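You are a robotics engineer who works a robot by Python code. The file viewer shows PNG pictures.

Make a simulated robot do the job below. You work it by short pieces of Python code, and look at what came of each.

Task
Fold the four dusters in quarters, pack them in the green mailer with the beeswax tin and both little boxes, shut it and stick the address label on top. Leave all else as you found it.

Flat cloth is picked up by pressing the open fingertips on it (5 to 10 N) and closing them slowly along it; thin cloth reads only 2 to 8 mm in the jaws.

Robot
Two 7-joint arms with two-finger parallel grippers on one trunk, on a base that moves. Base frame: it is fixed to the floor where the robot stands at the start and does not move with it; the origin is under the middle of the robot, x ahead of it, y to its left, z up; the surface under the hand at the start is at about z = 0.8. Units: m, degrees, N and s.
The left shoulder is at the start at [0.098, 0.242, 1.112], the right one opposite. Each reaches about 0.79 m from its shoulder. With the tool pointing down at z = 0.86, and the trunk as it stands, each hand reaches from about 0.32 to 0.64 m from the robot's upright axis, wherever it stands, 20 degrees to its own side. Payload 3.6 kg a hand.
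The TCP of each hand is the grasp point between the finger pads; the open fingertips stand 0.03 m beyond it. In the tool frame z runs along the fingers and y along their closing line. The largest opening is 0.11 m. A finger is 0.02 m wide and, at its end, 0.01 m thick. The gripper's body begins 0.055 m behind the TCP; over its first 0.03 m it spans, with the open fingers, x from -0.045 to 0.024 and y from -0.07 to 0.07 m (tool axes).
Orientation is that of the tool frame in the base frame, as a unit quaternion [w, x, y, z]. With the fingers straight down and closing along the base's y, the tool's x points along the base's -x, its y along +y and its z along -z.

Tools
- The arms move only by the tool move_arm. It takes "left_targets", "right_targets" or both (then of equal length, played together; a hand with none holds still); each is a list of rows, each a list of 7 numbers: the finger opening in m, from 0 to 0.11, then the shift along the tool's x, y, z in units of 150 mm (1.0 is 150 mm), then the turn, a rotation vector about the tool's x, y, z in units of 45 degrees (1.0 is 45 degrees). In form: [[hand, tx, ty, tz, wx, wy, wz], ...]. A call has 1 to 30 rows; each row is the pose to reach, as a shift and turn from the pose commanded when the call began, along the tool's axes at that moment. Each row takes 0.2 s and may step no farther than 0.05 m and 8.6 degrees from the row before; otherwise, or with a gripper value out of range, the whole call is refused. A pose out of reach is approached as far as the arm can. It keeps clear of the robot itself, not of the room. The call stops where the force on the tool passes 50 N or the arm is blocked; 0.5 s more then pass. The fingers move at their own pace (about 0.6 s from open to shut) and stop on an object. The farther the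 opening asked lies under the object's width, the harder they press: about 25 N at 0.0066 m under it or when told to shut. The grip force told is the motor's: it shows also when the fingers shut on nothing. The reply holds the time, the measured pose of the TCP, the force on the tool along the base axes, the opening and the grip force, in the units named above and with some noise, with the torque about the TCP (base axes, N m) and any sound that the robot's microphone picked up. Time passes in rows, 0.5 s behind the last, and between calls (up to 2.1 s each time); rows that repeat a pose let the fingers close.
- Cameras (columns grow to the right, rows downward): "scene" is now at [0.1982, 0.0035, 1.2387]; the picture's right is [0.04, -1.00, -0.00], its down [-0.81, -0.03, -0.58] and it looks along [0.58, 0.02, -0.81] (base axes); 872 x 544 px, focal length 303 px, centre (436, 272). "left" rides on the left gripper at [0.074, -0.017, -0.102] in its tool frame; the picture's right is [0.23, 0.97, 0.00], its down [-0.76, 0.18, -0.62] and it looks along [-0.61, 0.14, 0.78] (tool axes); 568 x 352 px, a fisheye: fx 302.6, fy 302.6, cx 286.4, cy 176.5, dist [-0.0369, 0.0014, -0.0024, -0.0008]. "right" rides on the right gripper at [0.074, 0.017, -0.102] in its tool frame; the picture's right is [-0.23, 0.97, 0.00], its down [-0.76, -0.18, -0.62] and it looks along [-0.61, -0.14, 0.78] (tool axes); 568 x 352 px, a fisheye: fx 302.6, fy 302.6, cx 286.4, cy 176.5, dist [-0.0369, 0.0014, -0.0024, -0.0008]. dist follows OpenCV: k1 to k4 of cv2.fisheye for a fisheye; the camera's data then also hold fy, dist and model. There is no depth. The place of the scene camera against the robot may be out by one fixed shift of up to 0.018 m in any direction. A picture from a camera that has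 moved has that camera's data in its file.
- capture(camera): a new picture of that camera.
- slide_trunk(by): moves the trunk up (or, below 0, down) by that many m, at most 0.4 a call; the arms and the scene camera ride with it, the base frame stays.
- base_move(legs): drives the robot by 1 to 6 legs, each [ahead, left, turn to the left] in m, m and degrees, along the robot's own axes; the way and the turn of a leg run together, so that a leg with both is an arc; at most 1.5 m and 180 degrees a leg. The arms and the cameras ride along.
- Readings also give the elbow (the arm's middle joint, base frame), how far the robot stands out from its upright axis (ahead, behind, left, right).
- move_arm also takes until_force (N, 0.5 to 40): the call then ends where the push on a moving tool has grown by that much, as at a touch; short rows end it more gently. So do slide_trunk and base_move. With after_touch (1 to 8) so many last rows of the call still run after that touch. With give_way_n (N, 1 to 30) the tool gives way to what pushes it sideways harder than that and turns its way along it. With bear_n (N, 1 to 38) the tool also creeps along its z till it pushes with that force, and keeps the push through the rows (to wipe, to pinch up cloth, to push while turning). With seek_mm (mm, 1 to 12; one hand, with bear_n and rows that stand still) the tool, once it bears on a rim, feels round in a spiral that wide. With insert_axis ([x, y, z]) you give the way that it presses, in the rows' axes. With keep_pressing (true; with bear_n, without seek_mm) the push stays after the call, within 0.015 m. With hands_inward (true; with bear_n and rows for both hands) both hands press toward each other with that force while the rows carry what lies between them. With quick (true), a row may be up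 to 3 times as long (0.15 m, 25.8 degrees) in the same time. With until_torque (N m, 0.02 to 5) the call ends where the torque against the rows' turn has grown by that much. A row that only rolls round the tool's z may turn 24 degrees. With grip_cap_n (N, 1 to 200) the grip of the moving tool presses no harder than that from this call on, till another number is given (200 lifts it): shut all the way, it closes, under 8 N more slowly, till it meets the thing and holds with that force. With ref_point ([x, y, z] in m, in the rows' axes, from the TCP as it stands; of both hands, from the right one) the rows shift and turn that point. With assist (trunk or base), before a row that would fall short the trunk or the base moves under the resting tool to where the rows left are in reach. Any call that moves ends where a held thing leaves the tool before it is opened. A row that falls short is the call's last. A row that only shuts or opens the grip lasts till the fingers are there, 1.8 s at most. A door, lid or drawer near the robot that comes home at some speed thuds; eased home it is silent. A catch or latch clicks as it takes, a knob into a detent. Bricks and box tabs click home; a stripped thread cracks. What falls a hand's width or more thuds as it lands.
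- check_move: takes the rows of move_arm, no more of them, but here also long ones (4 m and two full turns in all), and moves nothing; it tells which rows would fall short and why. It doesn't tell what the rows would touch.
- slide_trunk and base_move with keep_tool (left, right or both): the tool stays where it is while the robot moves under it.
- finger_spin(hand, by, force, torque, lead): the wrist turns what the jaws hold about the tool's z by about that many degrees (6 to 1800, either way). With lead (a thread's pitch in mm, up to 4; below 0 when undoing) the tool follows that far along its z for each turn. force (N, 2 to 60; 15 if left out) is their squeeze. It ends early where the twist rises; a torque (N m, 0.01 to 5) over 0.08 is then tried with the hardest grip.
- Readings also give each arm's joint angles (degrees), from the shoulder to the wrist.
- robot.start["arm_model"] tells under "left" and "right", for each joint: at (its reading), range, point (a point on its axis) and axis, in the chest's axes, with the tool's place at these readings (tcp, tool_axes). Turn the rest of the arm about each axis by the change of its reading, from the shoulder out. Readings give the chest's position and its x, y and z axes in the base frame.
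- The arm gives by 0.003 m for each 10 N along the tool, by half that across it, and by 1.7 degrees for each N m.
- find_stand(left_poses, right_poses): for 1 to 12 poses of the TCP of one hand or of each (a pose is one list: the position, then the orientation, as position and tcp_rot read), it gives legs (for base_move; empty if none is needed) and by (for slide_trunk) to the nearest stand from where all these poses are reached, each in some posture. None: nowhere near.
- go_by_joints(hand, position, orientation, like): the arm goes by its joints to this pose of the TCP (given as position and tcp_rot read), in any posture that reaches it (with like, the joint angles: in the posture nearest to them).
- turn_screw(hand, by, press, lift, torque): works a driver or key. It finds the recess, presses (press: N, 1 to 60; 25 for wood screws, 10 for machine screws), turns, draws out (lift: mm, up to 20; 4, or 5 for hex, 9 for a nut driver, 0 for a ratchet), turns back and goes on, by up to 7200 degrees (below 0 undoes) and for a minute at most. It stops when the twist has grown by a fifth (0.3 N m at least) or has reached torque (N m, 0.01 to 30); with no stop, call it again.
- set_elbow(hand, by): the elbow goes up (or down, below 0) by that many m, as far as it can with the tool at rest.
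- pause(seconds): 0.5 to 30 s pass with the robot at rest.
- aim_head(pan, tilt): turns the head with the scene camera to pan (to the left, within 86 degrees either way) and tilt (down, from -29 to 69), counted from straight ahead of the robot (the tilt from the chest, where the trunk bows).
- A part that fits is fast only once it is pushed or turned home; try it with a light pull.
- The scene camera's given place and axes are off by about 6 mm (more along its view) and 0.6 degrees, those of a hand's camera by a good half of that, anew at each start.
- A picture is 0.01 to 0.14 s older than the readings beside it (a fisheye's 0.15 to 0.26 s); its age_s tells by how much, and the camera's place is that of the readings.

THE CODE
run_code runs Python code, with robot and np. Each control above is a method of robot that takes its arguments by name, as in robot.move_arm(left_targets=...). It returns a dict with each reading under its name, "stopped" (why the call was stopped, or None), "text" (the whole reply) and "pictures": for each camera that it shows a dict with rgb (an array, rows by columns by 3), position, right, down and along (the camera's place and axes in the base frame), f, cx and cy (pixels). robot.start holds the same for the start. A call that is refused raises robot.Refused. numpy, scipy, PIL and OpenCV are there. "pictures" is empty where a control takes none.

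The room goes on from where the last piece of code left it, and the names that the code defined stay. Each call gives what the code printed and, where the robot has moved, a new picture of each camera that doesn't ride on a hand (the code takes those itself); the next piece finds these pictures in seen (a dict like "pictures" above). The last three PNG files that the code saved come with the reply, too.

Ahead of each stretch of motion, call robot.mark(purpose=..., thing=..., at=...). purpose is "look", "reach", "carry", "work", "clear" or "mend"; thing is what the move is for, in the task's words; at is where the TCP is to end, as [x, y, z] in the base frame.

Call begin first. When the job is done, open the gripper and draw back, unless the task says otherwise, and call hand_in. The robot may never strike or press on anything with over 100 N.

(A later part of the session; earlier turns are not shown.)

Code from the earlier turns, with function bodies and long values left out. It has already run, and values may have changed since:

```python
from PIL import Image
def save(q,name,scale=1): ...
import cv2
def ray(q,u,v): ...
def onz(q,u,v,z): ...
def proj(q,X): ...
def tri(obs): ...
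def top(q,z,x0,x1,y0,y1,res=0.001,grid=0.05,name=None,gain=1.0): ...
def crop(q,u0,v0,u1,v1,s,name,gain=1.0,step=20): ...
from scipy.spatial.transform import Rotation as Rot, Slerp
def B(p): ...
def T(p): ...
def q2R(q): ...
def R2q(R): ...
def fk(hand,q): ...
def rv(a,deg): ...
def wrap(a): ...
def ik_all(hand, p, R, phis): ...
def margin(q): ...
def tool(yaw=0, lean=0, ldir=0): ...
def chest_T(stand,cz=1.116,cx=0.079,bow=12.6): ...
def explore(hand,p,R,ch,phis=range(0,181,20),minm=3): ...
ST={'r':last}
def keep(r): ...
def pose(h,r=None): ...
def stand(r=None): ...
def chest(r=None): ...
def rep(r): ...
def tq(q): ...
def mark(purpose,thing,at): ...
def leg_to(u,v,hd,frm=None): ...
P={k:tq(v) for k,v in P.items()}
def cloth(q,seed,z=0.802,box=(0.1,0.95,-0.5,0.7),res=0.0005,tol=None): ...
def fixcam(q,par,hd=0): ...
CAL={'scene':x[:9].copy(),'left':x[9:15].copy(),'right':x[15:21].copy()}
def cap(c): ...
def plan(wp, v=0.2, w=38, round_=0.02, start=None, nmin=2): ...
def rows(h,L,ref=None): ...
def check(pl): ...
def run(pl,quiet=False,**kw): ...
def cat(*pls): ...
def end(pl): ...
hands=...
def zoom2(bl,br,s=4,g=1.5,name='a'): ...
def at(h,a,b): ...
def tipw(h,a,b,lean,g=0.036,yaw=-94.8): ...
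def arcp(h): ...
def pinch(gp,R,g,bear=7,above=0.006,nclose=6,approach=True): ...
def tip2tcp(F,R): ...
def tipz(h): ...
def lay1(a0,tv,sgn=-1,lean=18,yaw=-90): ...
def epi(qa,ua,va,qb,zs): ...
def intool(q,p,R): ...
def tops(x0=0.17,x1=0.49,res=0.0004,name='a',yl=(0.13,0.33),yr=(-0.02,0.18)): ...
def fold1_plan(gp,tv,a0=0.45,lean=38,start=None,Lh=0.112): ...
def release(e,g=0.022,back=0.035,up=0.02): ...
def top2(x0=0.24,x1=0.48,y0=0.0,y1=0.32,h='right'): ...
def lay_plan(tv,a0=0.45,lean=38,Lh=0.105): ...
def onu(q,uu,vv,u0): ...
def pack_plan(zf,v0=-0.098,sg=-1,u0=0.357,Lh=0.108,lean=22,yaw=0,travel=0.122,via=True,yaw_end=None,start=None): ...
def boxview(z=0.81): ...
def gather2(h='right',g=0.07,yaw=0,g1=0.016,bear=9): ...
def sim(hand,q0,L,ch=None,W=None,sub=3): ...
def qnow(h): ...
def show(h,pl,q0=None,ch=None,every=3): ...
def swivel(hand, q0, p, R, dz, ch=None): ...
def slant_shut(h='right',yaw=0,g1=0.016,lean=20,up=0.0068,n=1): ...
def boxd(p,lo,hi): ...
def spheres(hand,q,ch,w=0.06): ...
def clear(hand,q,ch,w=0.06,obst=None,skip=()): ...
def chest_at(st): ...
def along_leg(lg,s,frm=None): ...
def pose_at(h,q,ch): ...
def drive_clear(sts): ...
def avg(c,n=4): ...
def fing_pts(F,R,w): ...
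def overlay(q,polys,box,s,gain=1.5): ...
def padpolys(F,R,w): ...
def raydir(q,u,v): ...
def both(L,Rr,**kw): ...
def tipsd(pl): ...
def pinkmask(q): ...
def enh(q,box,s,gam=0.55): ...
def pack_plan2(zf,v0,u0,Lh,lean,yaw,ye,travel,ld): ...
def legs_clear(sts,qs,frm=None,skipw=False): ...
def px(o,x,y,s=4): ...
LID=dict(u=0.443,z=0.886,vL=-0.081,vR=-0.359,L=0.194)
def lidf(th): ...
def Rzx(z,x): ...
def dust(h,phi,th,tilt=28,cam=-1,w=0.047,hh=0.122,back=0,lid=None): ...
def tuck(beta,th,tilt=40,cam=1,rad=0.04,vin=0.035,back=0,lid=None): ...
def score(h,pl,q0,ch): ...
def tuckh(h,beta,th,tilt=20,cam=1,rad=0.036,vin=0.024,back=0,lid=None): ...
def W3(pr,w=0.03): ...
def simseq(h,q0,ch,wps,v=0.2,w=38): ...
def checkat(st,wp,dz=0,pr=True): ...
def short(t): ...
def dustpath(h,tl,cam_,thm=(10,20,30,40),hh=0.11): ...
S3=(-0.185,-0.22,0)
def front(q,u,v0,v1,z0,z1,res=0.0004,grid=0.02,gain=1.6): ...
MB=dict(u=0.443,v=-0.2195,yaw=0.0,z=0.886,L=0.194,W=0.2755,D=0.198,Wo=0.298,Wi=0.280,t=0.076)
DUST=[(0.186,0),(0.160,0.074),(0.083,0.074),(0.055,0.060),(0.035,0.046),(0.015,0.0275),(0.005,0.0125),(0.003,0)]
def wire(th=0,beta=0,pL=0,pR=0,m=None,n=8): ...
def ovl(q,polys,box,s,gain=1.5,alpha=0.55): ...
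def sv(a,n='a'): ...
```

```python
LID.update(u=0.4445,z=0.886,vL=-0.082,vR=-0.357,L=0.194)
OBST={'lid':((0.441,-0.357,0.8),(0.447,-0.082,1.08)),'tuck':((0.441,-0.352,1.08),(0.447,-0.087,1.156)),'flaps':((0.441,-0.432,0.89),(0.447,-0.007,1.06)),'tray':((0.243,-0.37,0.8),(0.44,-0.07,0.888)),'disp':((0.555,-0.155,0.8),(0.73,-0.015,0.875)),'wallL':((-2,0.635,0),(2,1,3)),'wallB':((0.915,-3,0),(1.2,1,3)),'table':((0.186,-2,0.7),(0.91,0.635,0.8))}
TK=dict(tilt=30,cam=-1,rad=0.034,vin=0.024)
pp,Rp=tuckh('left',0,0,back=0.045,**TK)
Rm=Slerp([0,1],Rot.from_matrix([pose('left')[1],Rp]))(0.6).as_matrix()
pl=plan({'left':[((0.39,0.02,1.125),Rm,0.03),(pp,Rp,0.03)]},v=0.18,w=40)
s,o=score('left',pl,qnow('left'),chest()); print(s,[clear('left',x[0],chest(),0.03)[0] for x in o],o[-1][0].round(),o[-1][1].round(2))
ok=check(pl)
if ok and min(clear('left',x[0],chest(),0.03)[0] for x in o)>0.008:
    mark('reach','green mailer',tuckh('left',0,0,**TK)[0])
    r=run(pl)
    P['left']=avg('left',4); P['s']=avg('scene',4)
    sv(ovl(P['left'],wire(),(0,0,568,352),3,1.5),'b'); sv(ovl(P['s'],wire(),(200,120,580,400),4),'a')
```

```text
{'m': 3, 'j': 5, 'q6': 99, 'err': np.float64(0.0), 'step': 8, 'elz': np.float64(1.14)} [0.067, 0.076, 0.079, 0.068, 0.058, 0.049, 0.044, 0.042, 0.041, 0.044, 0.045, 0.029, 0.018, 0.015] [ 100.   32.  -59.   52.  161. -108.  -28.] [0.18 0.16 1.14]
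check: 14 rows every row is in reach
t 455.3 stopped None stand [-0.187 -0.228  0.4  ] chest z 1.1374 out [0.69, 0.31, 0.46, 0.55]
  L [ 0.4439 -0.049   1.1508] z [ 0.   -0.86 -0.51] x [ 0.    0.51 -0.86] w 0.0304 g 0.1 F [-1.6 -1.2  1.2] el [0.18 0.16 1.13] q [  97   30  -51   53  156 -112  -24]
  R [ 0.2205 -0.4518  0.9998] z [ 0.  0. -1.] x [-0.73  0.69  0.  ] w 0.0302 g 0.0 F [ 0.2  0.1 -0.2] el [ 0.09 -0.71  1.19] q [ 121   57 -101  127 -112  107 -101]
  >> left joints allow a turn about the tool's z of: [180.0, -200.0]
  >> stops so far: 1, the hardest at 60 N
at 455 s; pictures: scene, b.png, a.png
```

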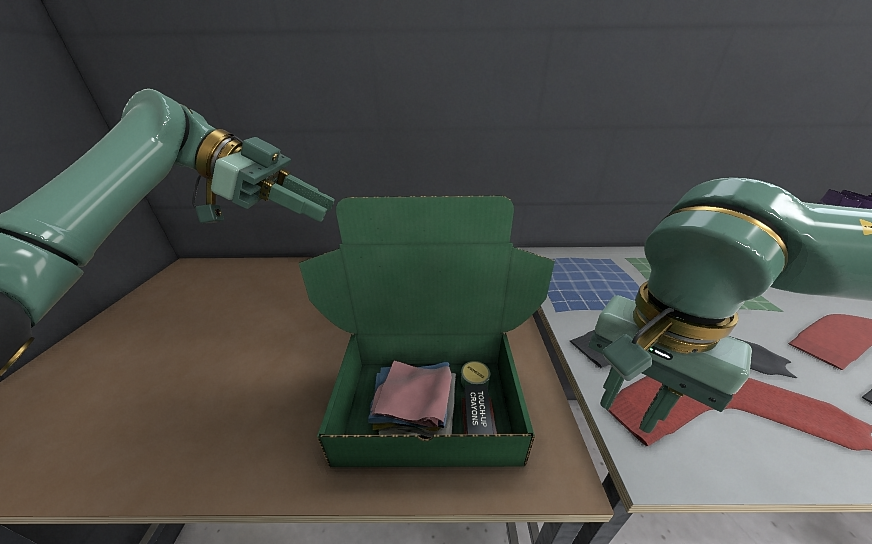

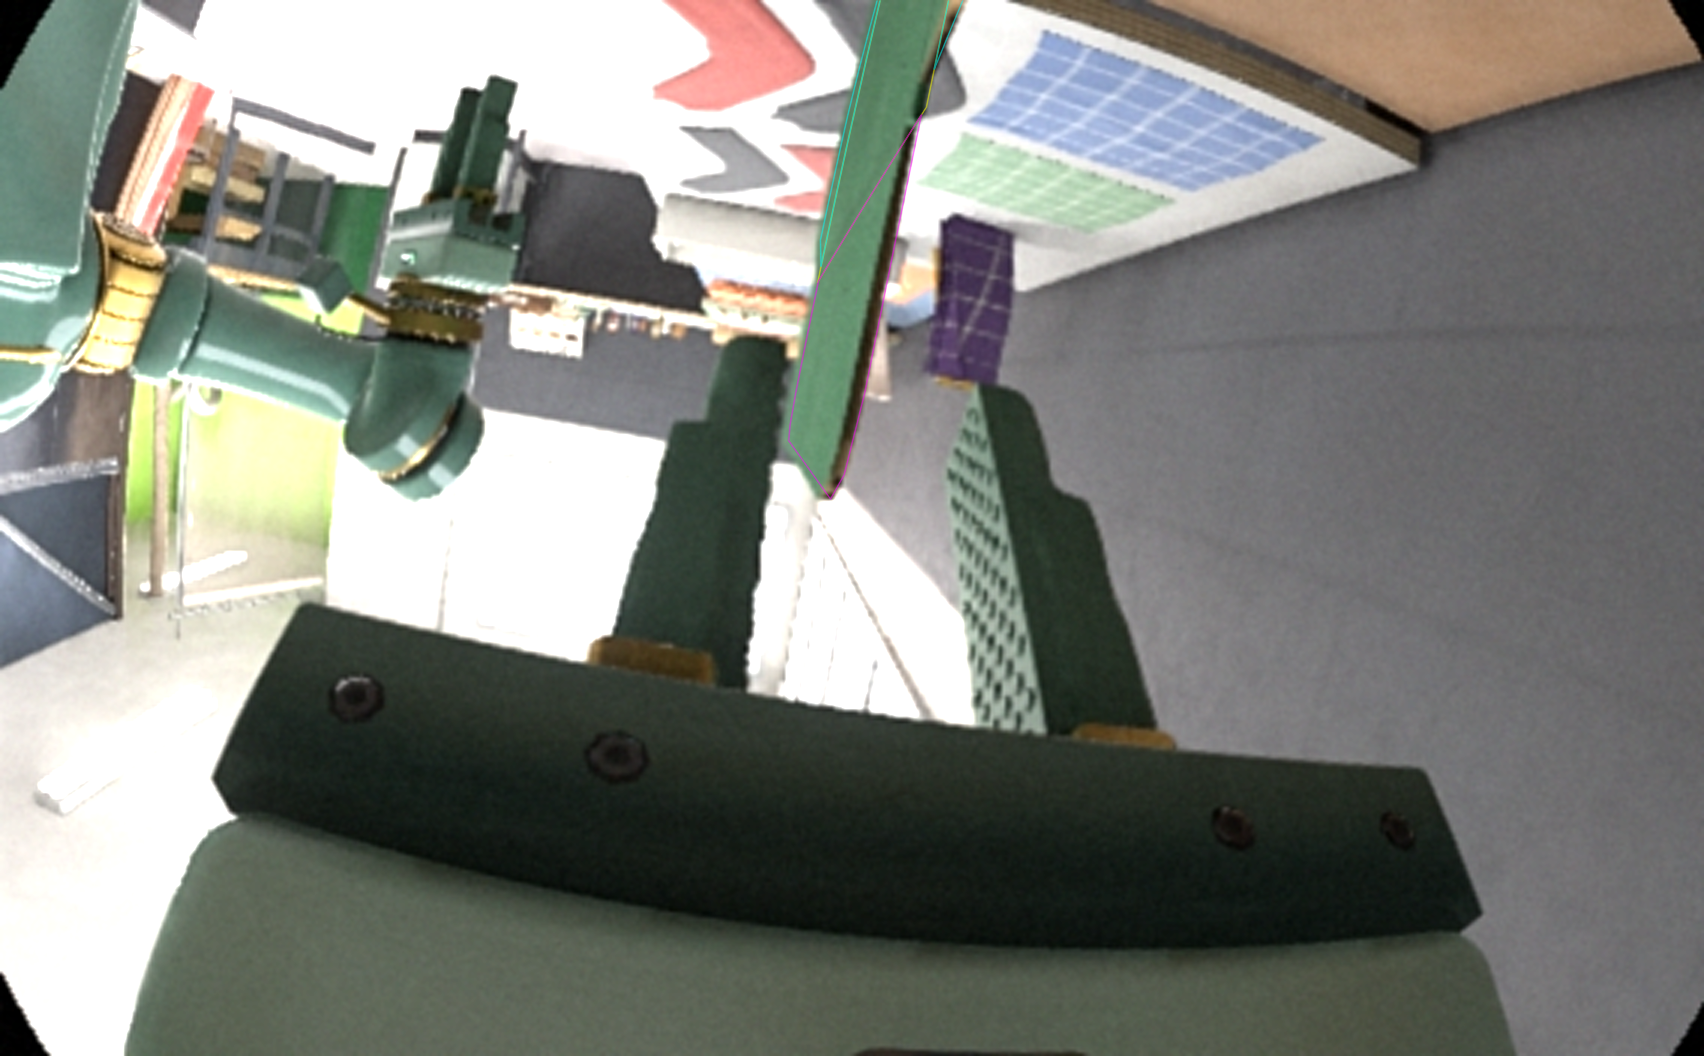

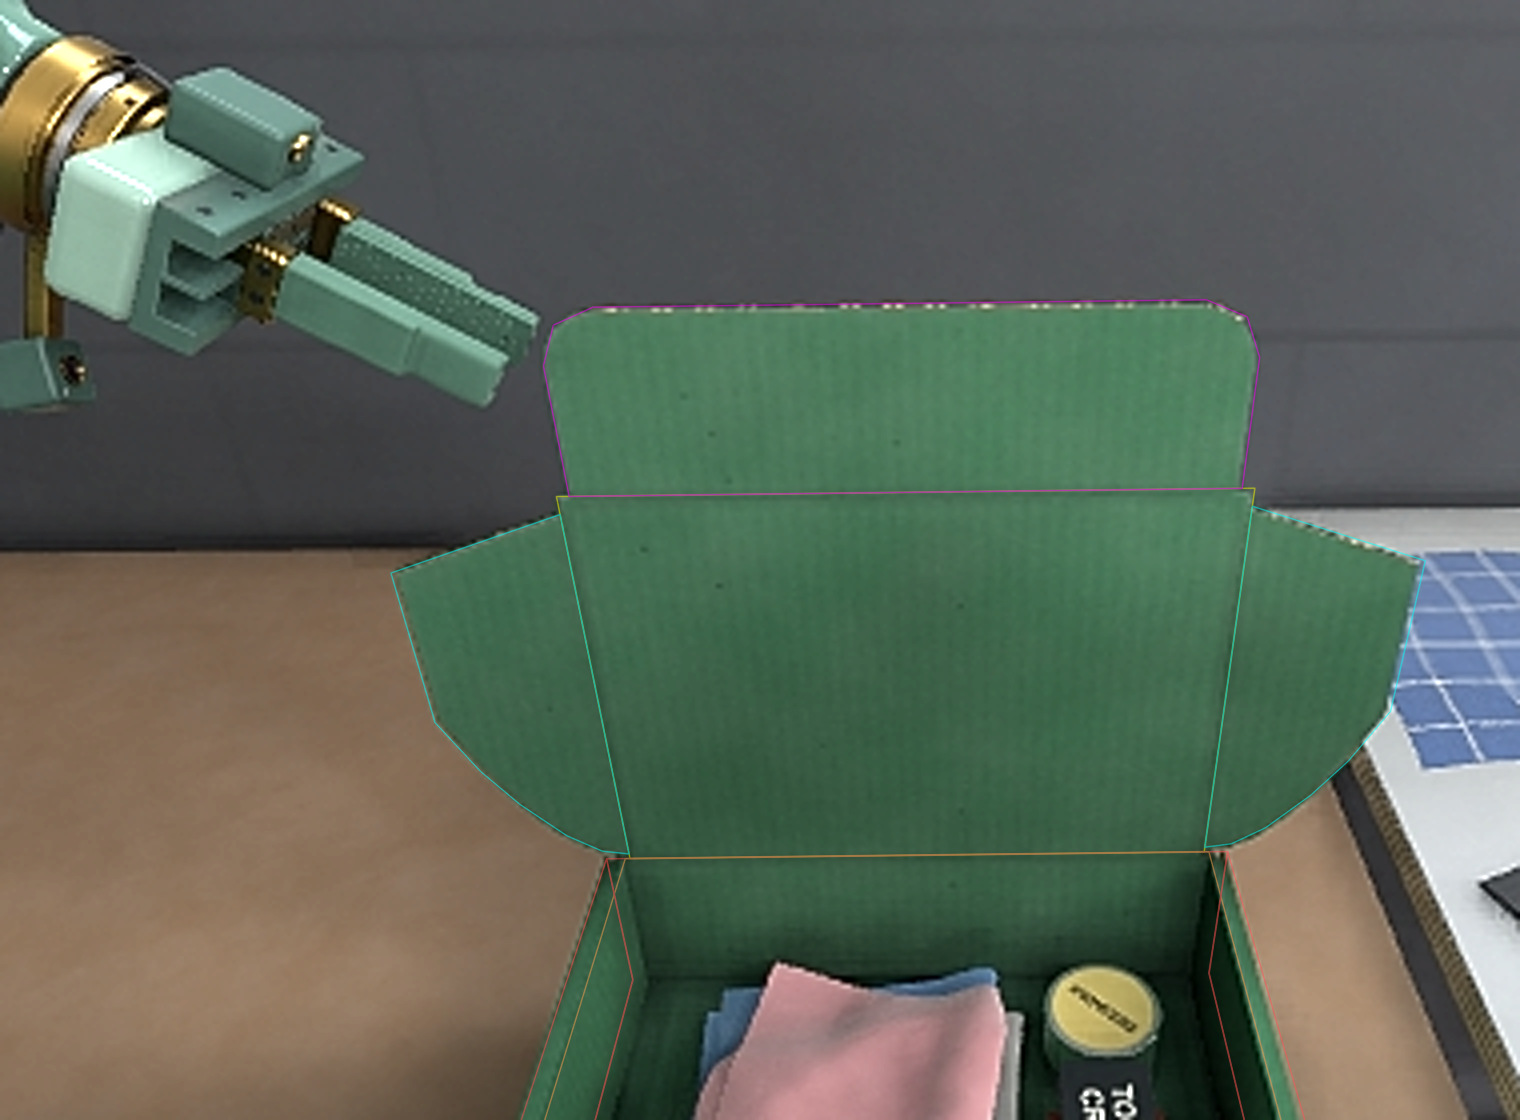

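```python
LID['u']=0.442; MB['u']=0.442
def ease(n,ta=0.2):
    tau=np.arange(1,n+1)/n; vm=1/(1-ta)
    return np.where(tau<ta,0.5*vm*tau**2/ta,np.where(tau>1-ta,1-0.5*vm*(1-tau)**2/ta,vm*(tau-ta/2)))
def FT(r,h): 
    k=[x for x in r if x.startswith(h) and 'torque' in x][0]; return np.round(T(r[h+'_wrist_force']),2),np.round(T(r[k]),3)
pg,Rg=tuckh('left',0,0,**TK)
fold={'left':[(*tuckh('left',105*s_,0,**TK),0.0) for s_ in ease(18)]}
pl=plan({'left':[(pg,Rg,0.016)]},v=0.08)
ok=check(cat(pl,fold))
if ok:
    r=run(pl,quiet=True); print('open',FT(r,'left'))
    mark('work','green mailer',fold['left'][-1][0])
    r=run({'left':[(pg,Rg,0.0)]},quiet=True,grip_cap_n=8); print('shut',r['left_width'],r['left_finger_force'],FT(r,'left'))
    P['left']=cap('left'); sv(ovl(P['left'],wire(),(100,0,468,260),3,1.5),'c')
    if 0.0005<r['left_width']<0.005:
        r=run(fold); print(FT(r,'left'))
        P['left']=avg('left',3); P['s']=avg('scene',3)
        sv(ovl(P['left'],wire(0,105),(0,0,568,352),3,1.5),'b'); sv(ovl(P['s'],wire(0,105),(200,120,580,480),3),'a')
```

```text
check: 23 rows every row is in reach
open (array([-1.39, -0.85,  1.2 ]), array([ 0.194, -0.087,  0.15 ]))
shut 0.0023 22.0 (array([-1.64, -0.99,  0.9 ]), array([ 0.077, -0.095,  0.18 ]))
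t 461.6 stopped None stand [-0.187 -0.228  0.4  ] chest z 1.1376 out [0.62, 0.31, 0.42, 0.55]
  L [ 0.3938 -0.0858  1.0675] z [ 0.49 -0.87  0.12] x [0.84 0.5  0.22] w 0.0052 g 6.1 F [-3.4 -0.7  0.9] el [0.06 0.12 0.89] q [  39   21   -7  104  110  -62 -133]
  R [ 0.2202 -0.4517  0.9999] z [ 0.  0. -1.] x [-0.73  0.69  0.  ] w 0.0302 g 0.0 F [-0.   0.3 -0.3] el [ 0.09 -0.71  1.19] q [ 121   57 -101  127 -112  107 -101]
  >> left joints allow a turn about the tool's z of: [40.0, -350.0]
  >> stops so far: 1, the hardest at 60 N
(array([-3.42, -0.68,  0.9 ]), array([0.057, 0.233, 0.4  ]))
at 462 s; pictures: scene, c.png, b.png, a.png
```

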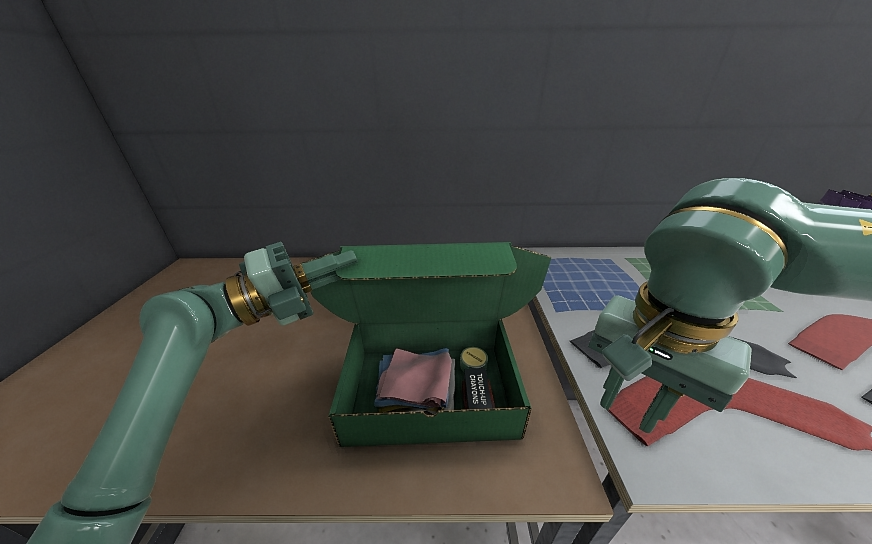

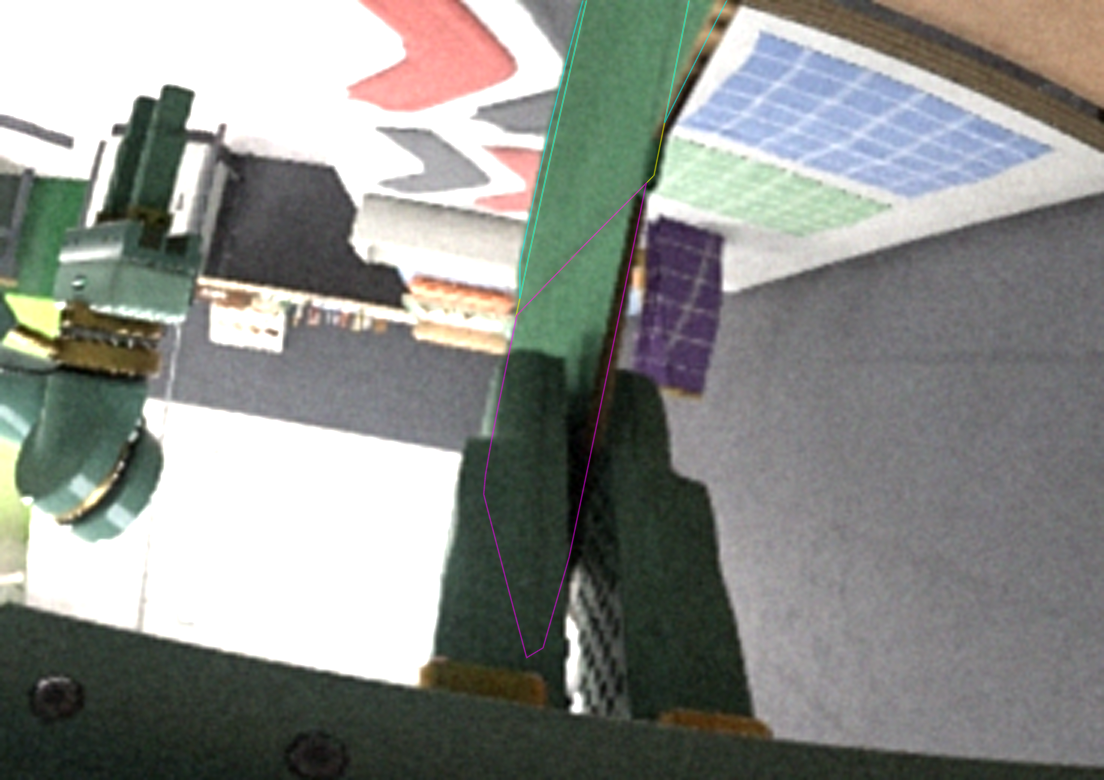

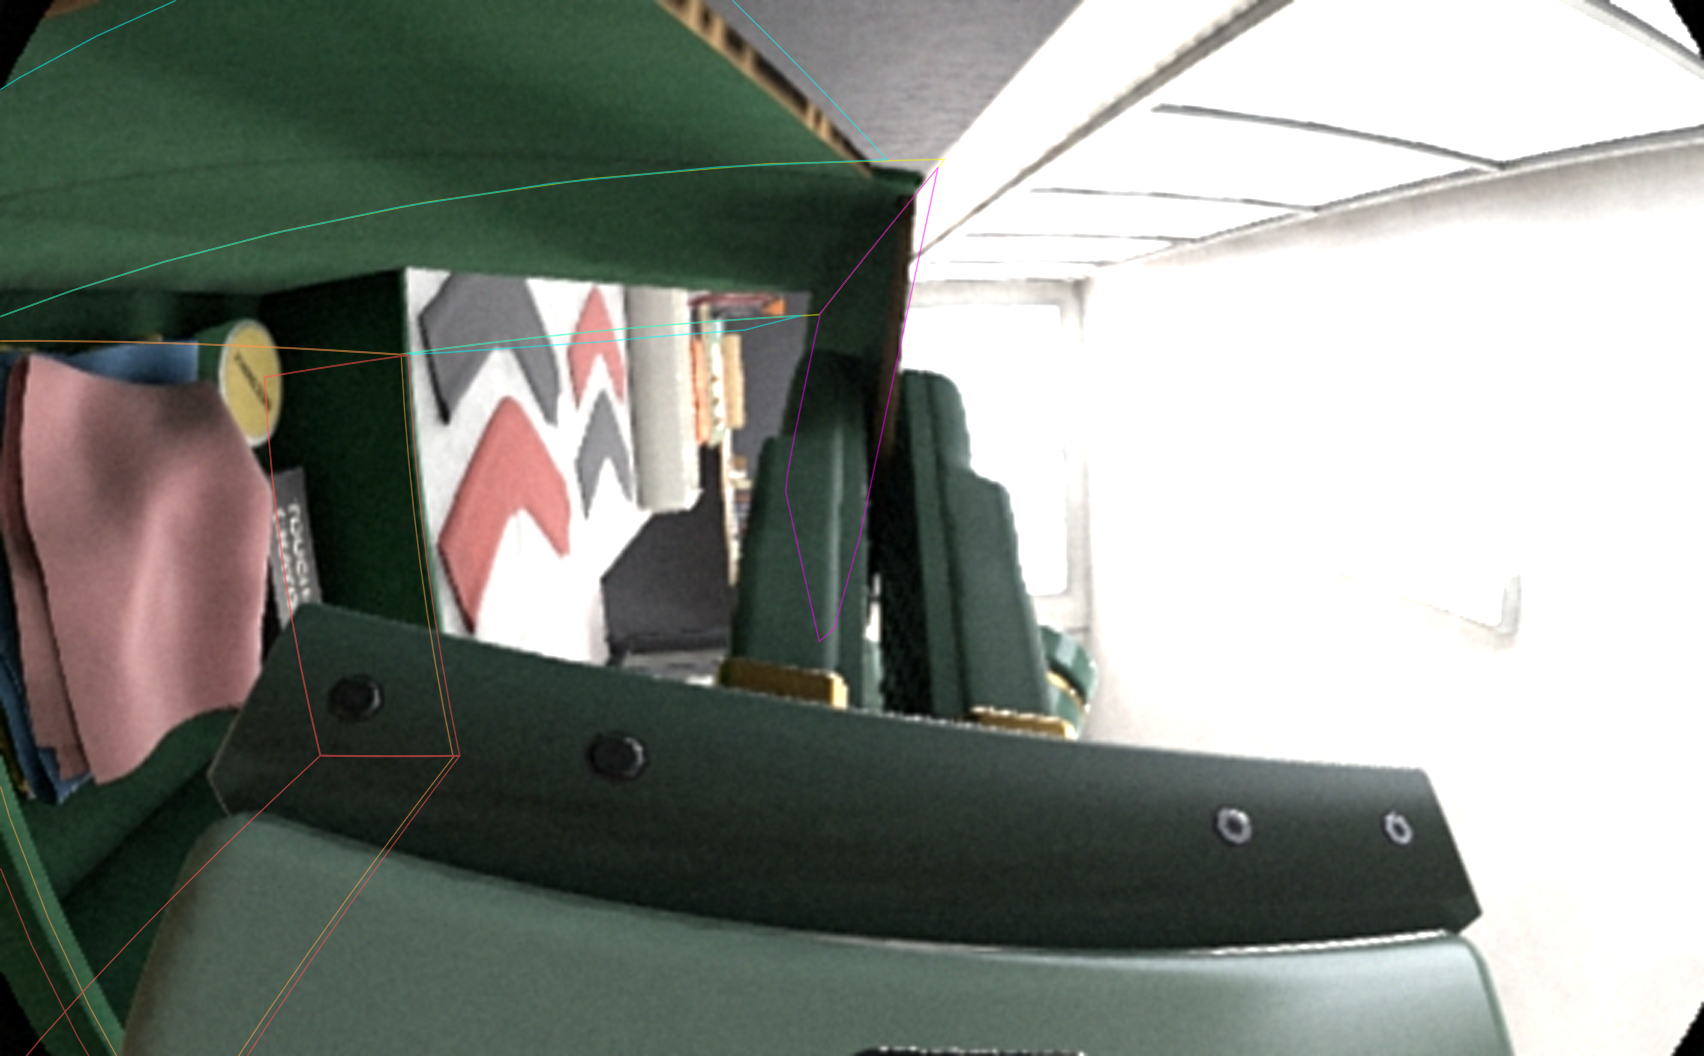

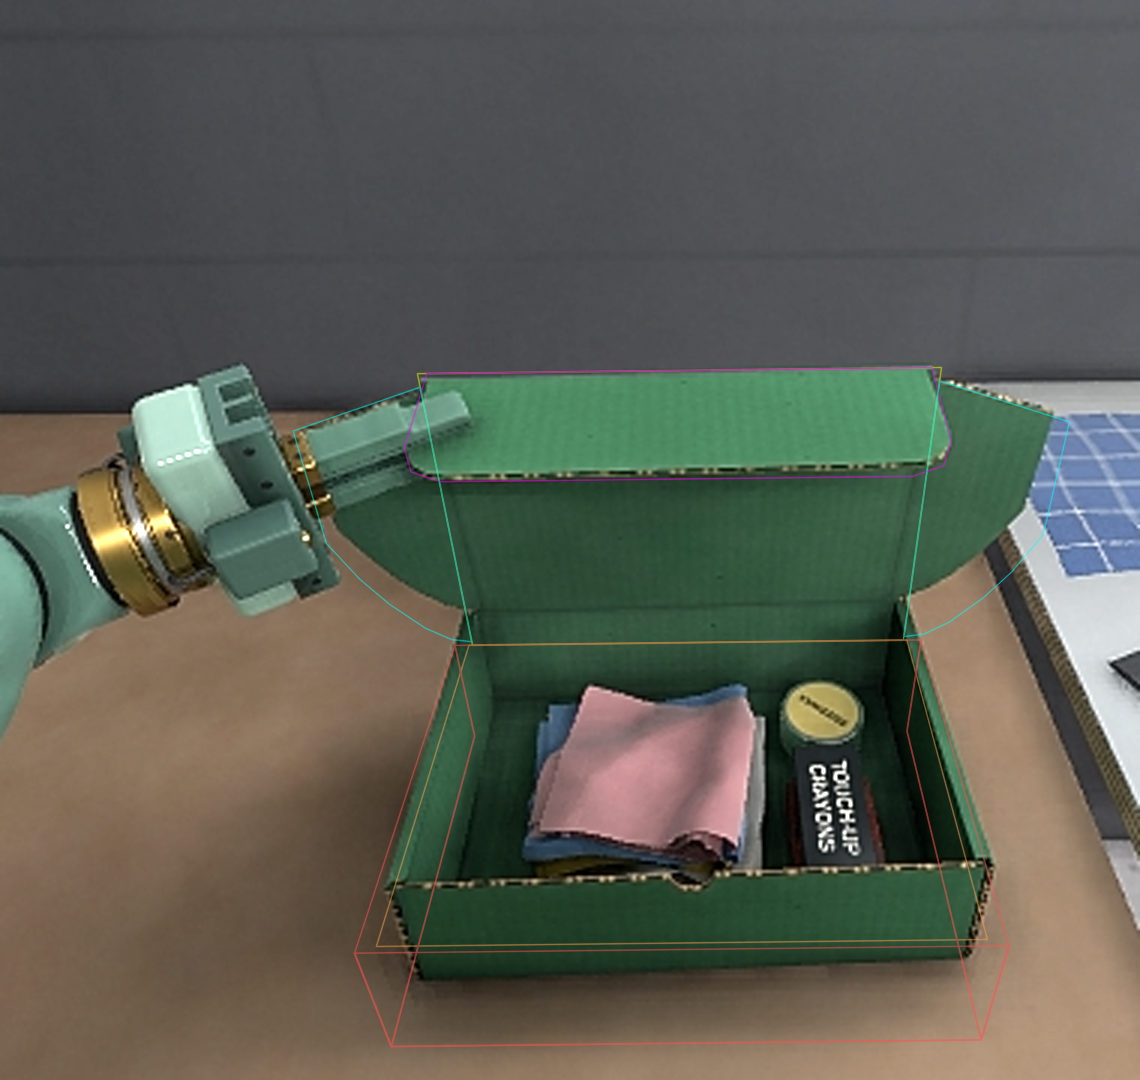

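```python
from scipy.optimize import least_squares
def named(S,m=None):
    m=m or MB; eh,en=lidf(S['th']); ev=np.array([0,1.,0]); O=np.array([0,0,m['z']]); W,L,D,Wo=m['W']/2,m['L'],m['D'],m['Wo']/2; N={}
    b=np.radians(S['beta']); er=np.cos(b)*eh+np.sin(b)*en; C=O+eh*L; t=m['t']
    for s,k in ((1,'L'),(-1,'R')):
        N['ft'+k]=np.array([-D,s*Wo,m['z']]); N['fb'+k]=np.array([-D,s*Wo,0.801]); N['bt'+k]=np.array([0,s*Wo,m['z']]); N['bb'+k]=np.array([0,s*Wo,0.801])
        N['h'+k]=O+ev*s*W; N['c'+k]=C+ev*s*(W-0.005); N['t'+k]=C+ev*s*(W-0.027)+er*t; N['l'+k]=C+ev*s*W
        f=np.radians(S['p'+k]); ew=np.cos(f)*ev*s+np.sin(f)*en
        for nm,i in (('d0',0),('d1',1),('d2',2)): N[nm+k]=O+ev*s*W+eh*DUST[i][0]+ew*DUST[i][1]
    Rz=rv([0,0,1],S['yaw']); return {k:Rz@x+[S['u'],S['v'],0] for k,x in N.items()}
def fit(S,obs,free,prior=0.02):
    # obs: list of (q,name,px,py)
    sc={'u':0.001,'v':0.001}
    def res(x):
        S2=dict(S); S2.update({k:S[k]+xi*sc.get(k,1) for k,xi in zip(free,x)}); N=named(S2)
        return np.concatenate([proj(q,N[n])-[a,b] for q,n,a,b in obs]+[np.array(x)*prior])
    o=least_squares(res,np.zeros(len(free)),loss='soft_l1'); S2=dict(S); S2.update({k:round(float(S[k]+xi*sc.get(k,1)),4) for k,xi in zip(free,o.x)})
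    print(S2,'res',np.round(o.fun[:2*len(obs)],1)); return S2
def wireS(S): 
    m=dict(MB); m.update(u=S['u'],v=S['v'],yaw=S['yaw']); return wire(S['th'],S['beta'],S['pL'],S['pR'],m)
def ob(q,box,s,d): return [(q,n,box[0]+(a+0.5)/s-0.5,box[1]+(b+0.5)/s-0.5) for n,(a,b) in d.items()]
MB['Wo']=0.297; MB['D']=0.196
S=dict(u=0.48,v=-0.2195,yaw=0,th=11,beta=90,pL=0,pR=0)
obs=ob(P['s'],(200,120),3,dict(ftL=(385,886),ftR=(993,862),fbL=(418,978),fbR=(970,955),d1R=(1053,411),d2R=(1025,512),cL=(426,377),cR=(932,371),tL=(450,477),tR=(905,467)))
obs+=ob(P['left'],(0,0),3,dict(lL=(918,178),d0L=(872,172),btR=(408,268)))
S=fit(S,obs,['u','v','yaw','th','beta'])
sv(ovl(P['left'],wireS(S),(0,0,568,352),3,1.5),'b'); sv(ovl(P['s'],wireS(S),(280,220,580,480),4),'a')
```

```text
{'u': 0.4776, 'v': -0.2182, 'yaw': 1.8213, 'th': 10.1569, 'beta': 90.1959, 'pL': 0, 'pR': 0} res [ 0.8 -0.3 -0.1 -0.5  0.3  0.5 -0.5  0.2  1.8  0.5  0.5 -1.  -0.1  1.2 -1.3 -1.2 -2.6  1.   3.8 -0.3  2.   0.3 -2.  -0.7 -1.6  0.8]
at 462 s; pictures: b.png, a.png
```

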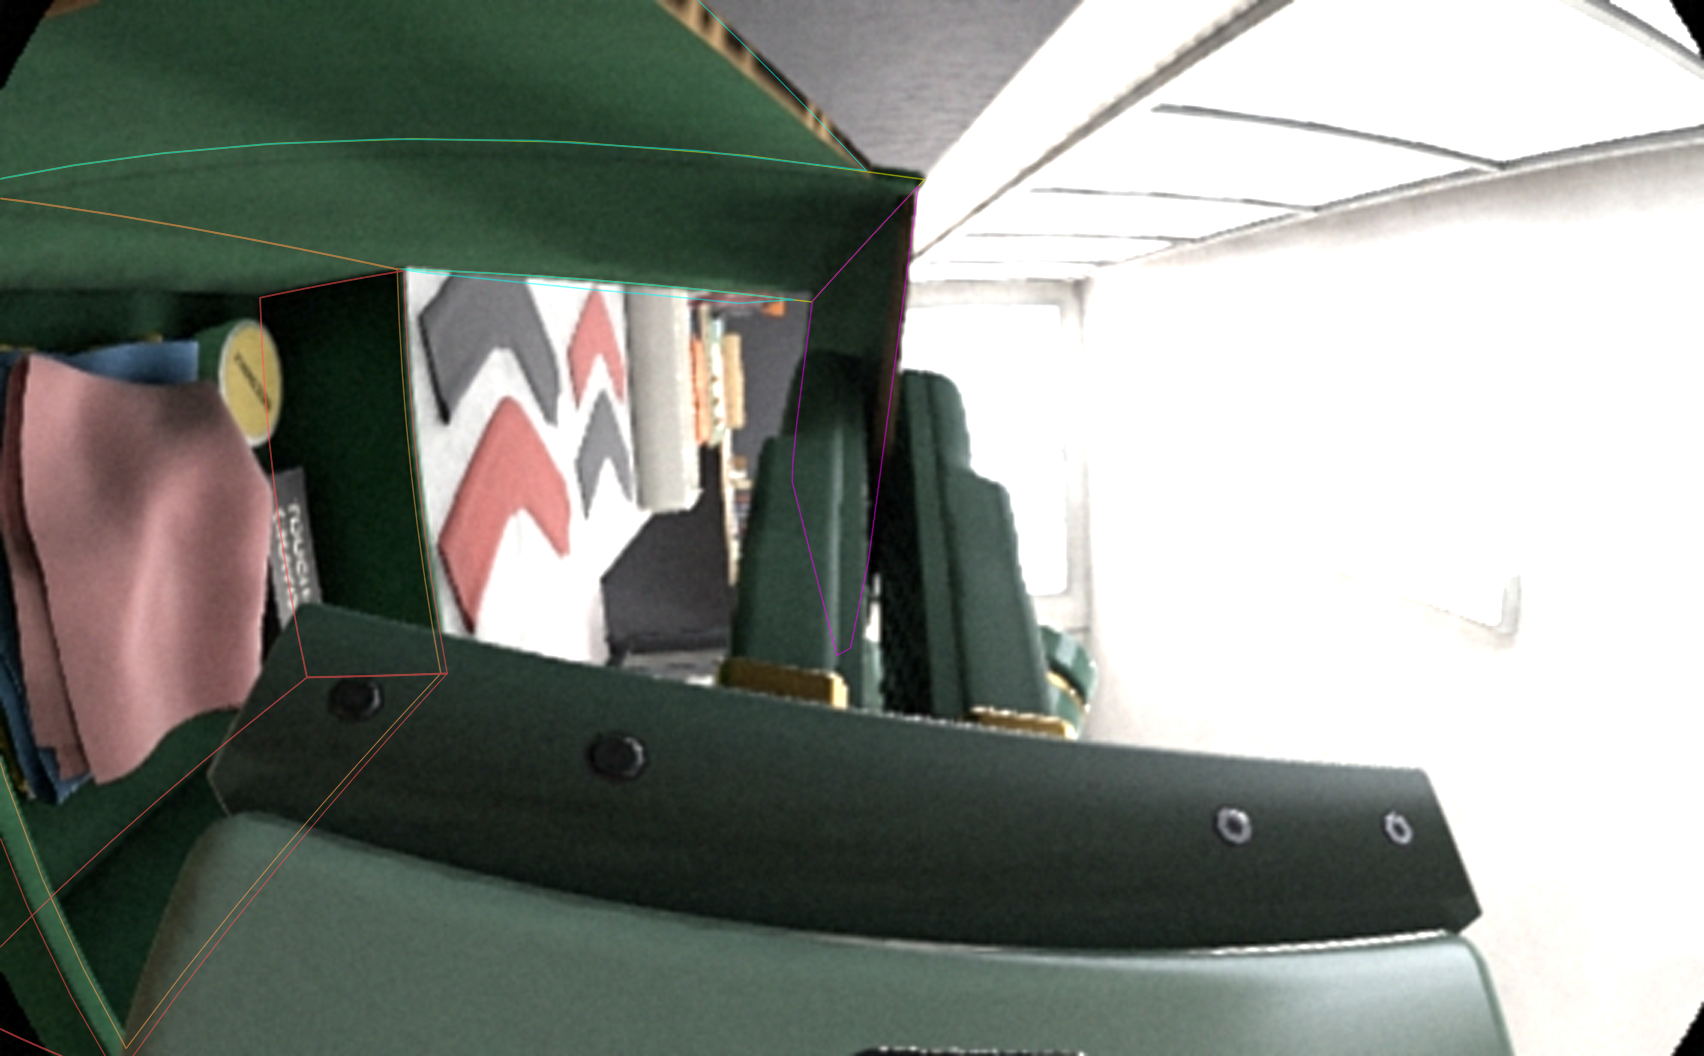

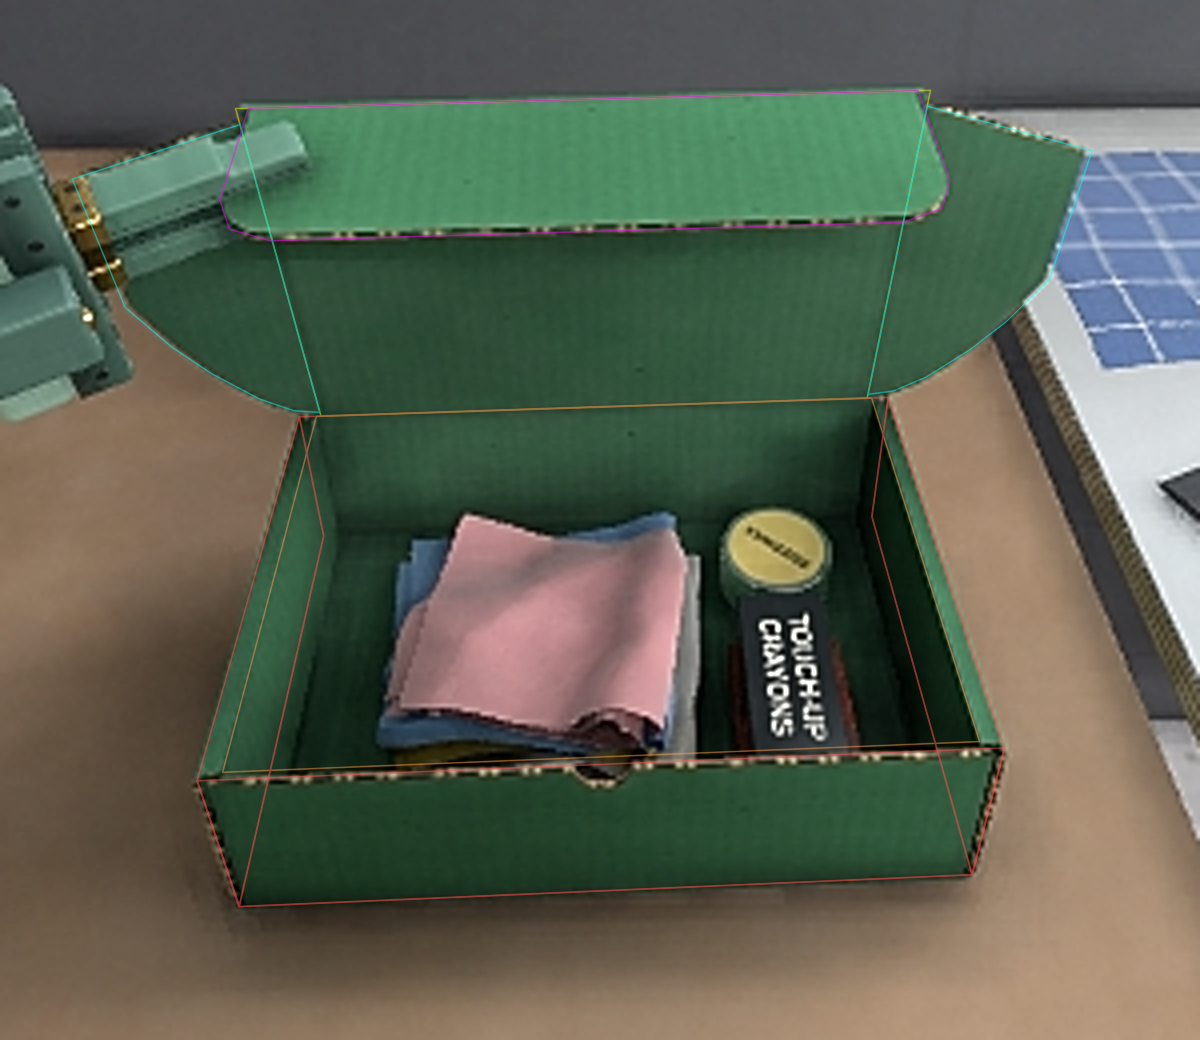

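```python
pf,Rf,_=fold['left'][-1]
r0=ST['r']; print('held',FT(r0,'left'))
mark('clear','green mailer',pf-Rf[:,2]*0.05)
r=run({'left':[(pf,Rf,0.03),(pf,Rf,0.06),(pf,Rf,0.09)]}); print('free',FT(r,'left'))
P['left']=avg('left',3); P['s']=avg('scene',3)
S0=dict(S); S0.update(th=0,beta=55)
sv(ovl(P['left'],wireS(S0),(0,0,568,352),3,1.5),'b'); sv(ovl(P['s'],wireS(S0),(240,180,580,480),4),'a')
```

```text
held (array([-3.42, -0.68,  0.9 ]), array([0.057, 0.233, 0.4  ]))
t 463.4 stopped None stand [-0.187 -0.228  0.4  ] chest z 1.1376 out [0.62, 0.31, 0.41, 0.55]
  L [ 0.3942 -0.0874  1.0673] z [ 0.48 -0.87  0.13] x [0.84 0.5  0.23] w 0.09 g 0.8 F [-2.6 -1.7  0.4] el [0.06 0.12 0.89] q [  39   20   -6  104  111  -62 -134]
  R [ 0.2202 -0.452   0.9998] z [ 0.  0. -1.] x [-0.73  0.69  0.  ] w 0.0302 g 0.1 F [ 0.4  0.5 -0.3] el [ 0.09 -0.71  1.19] q [ 121   57 -101  127 -112  107 -101]
  >> left joints allow a turn about the tool's z of: [40.0, -350.0]
  >> stops so far: 1, the hardest at 60 N
free (array([-2.56, -1.66,  0.4 ]), array([-0.097,  0.059,  0.44 ]))
at 463 s; pictures: scene, b.png, a.png
```

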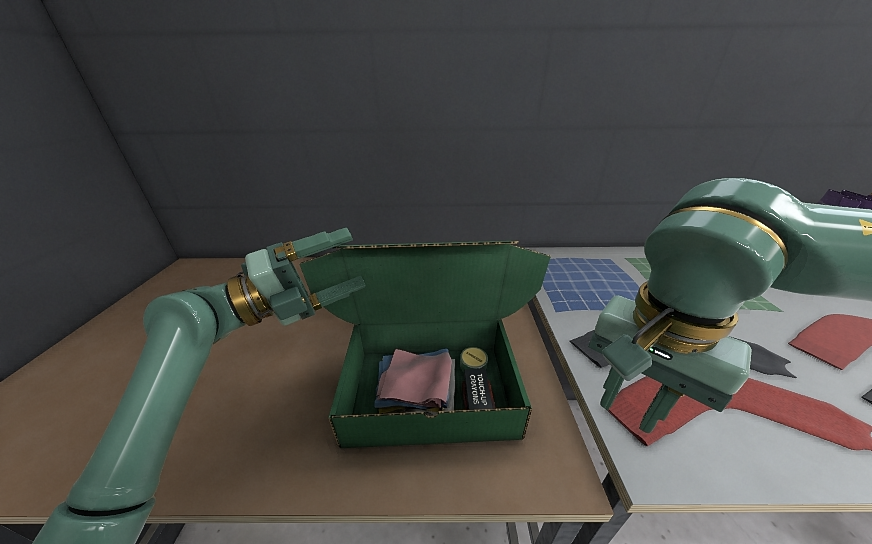

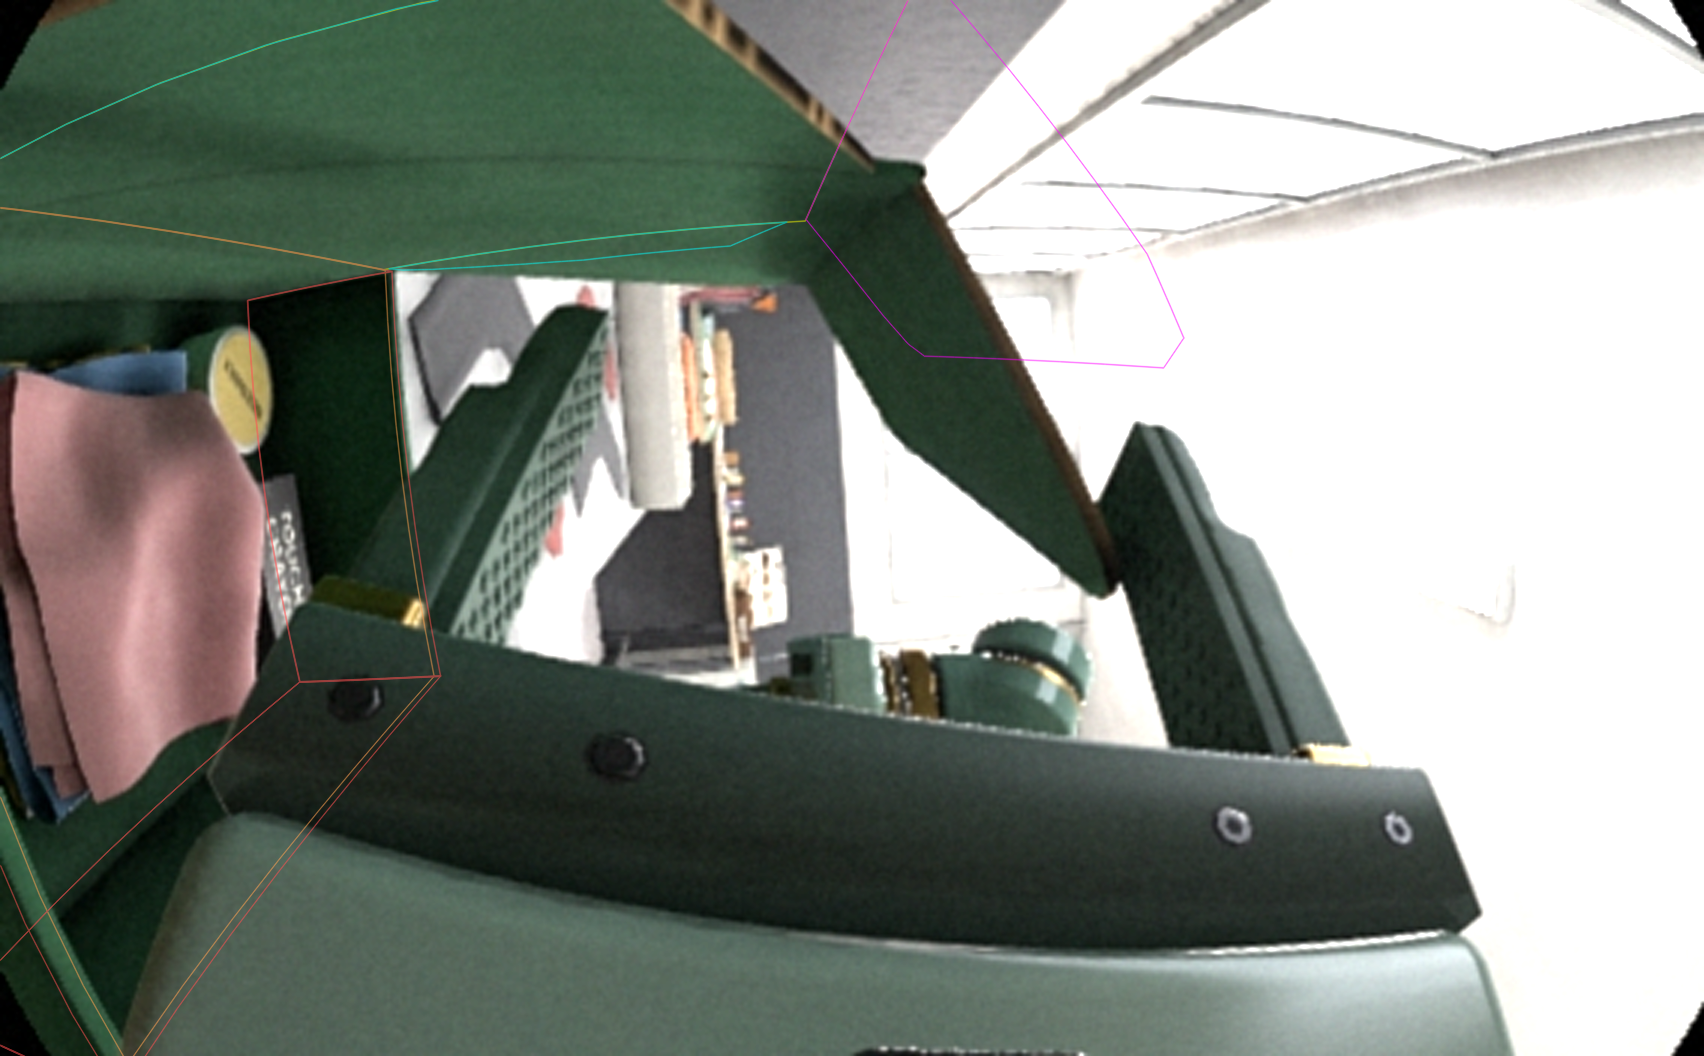

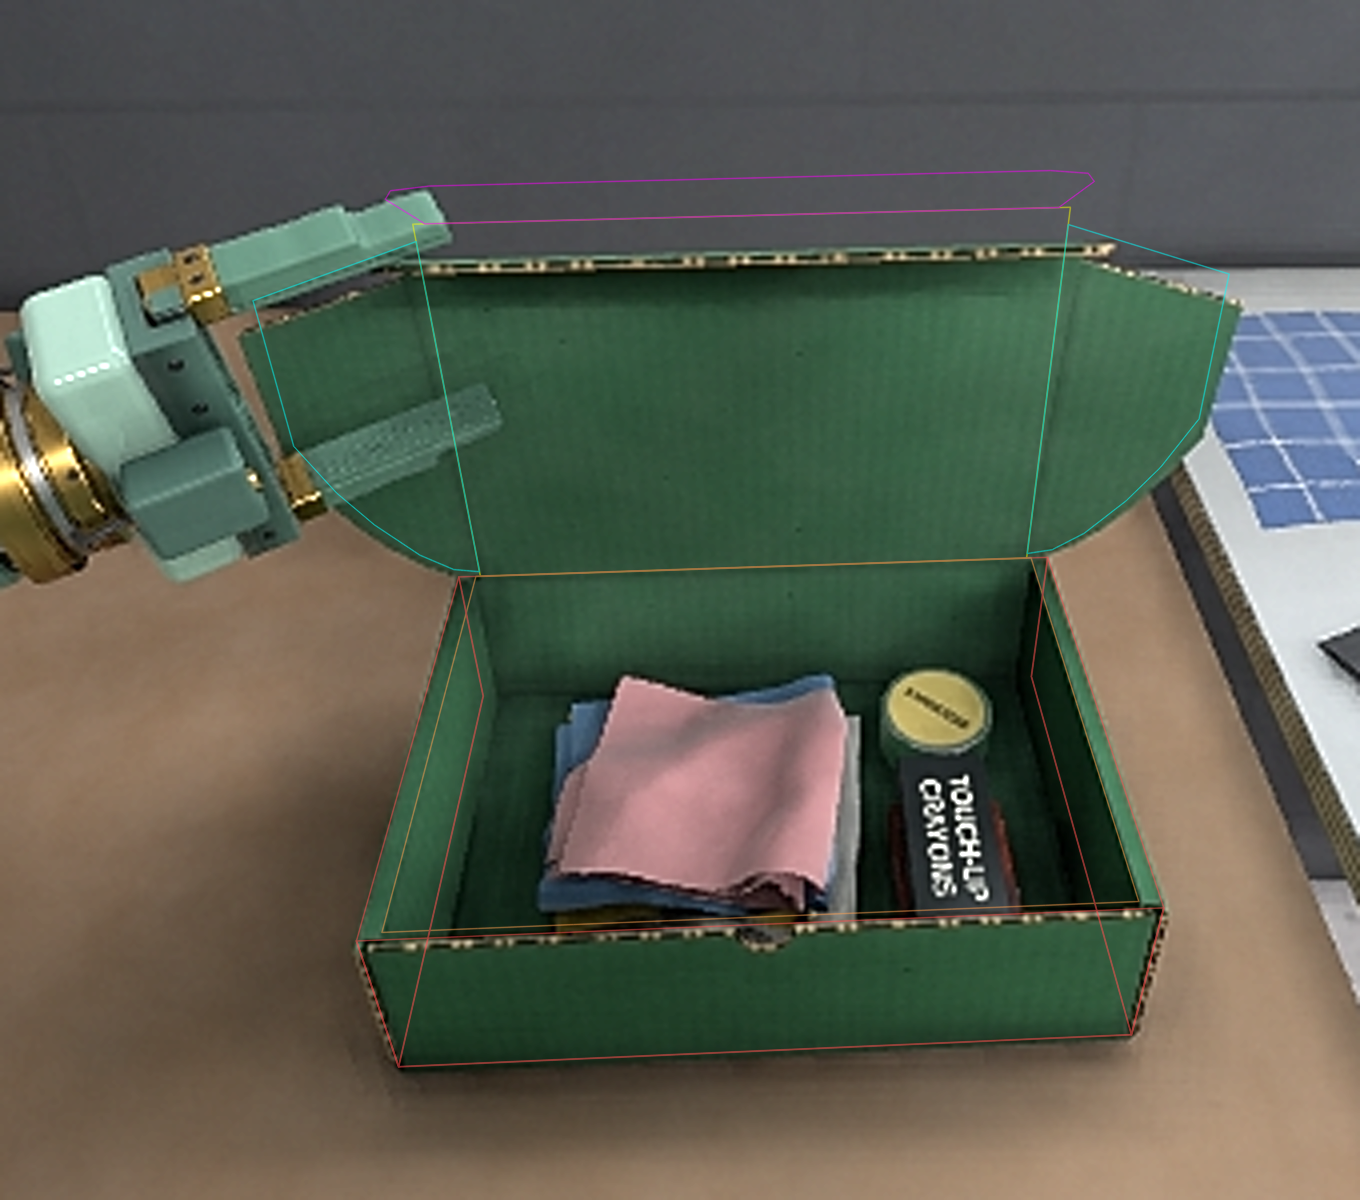

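```python
MB['L']=0.1925; MB['t']=0.0765
obs=ob(P['s'],(240,180),4,dict(ftL=(358,942),ftR=(1165,910),fbL=(398,1066),fbR=(1133,1035),d1R=(1243,304),d2R=(1203,438),d1L=(243,333),tL=(445,271),tR=(1075,251)))
obs+=ob(P['left'],(0,0),3,dict(lL=(922,170),d0L=(875,165),btR=(394,271),cR=(806,288),tL=(1103,597),tR=(905,445)))
S=dict(S); S.update(beta=60)
S=fit(S,obs,['u','v','yaw','th','beta'])
sv(ovl(P['left'],wireS(S),(0,0,568,352),3,1.5),'b'); sv(ovl(P['s'],wireS(S),(240,180,580,480),4),'a')
```

```text
{'u': 0.4761, 'v': -0.2173, 'yaw': 2.3412, 'th': 9.1368, 'beta': 53.8457, 'pL': 0, 'pR': 0} res [-0.5  1.4  0.1 -0.6  0.1  1.8 -0.  -0.1  0.9  0.4  0.6 -0.5 -3.6  1.4 -8.8 -0.6 -1.3 -0.7 -0.9  0.3 -1.3 -0.2 -1.1  0.  -1.8  0.5 -0.8 -2.6 -2.3
  0.6]
at 463 s; pictures: b.png, a.png
```

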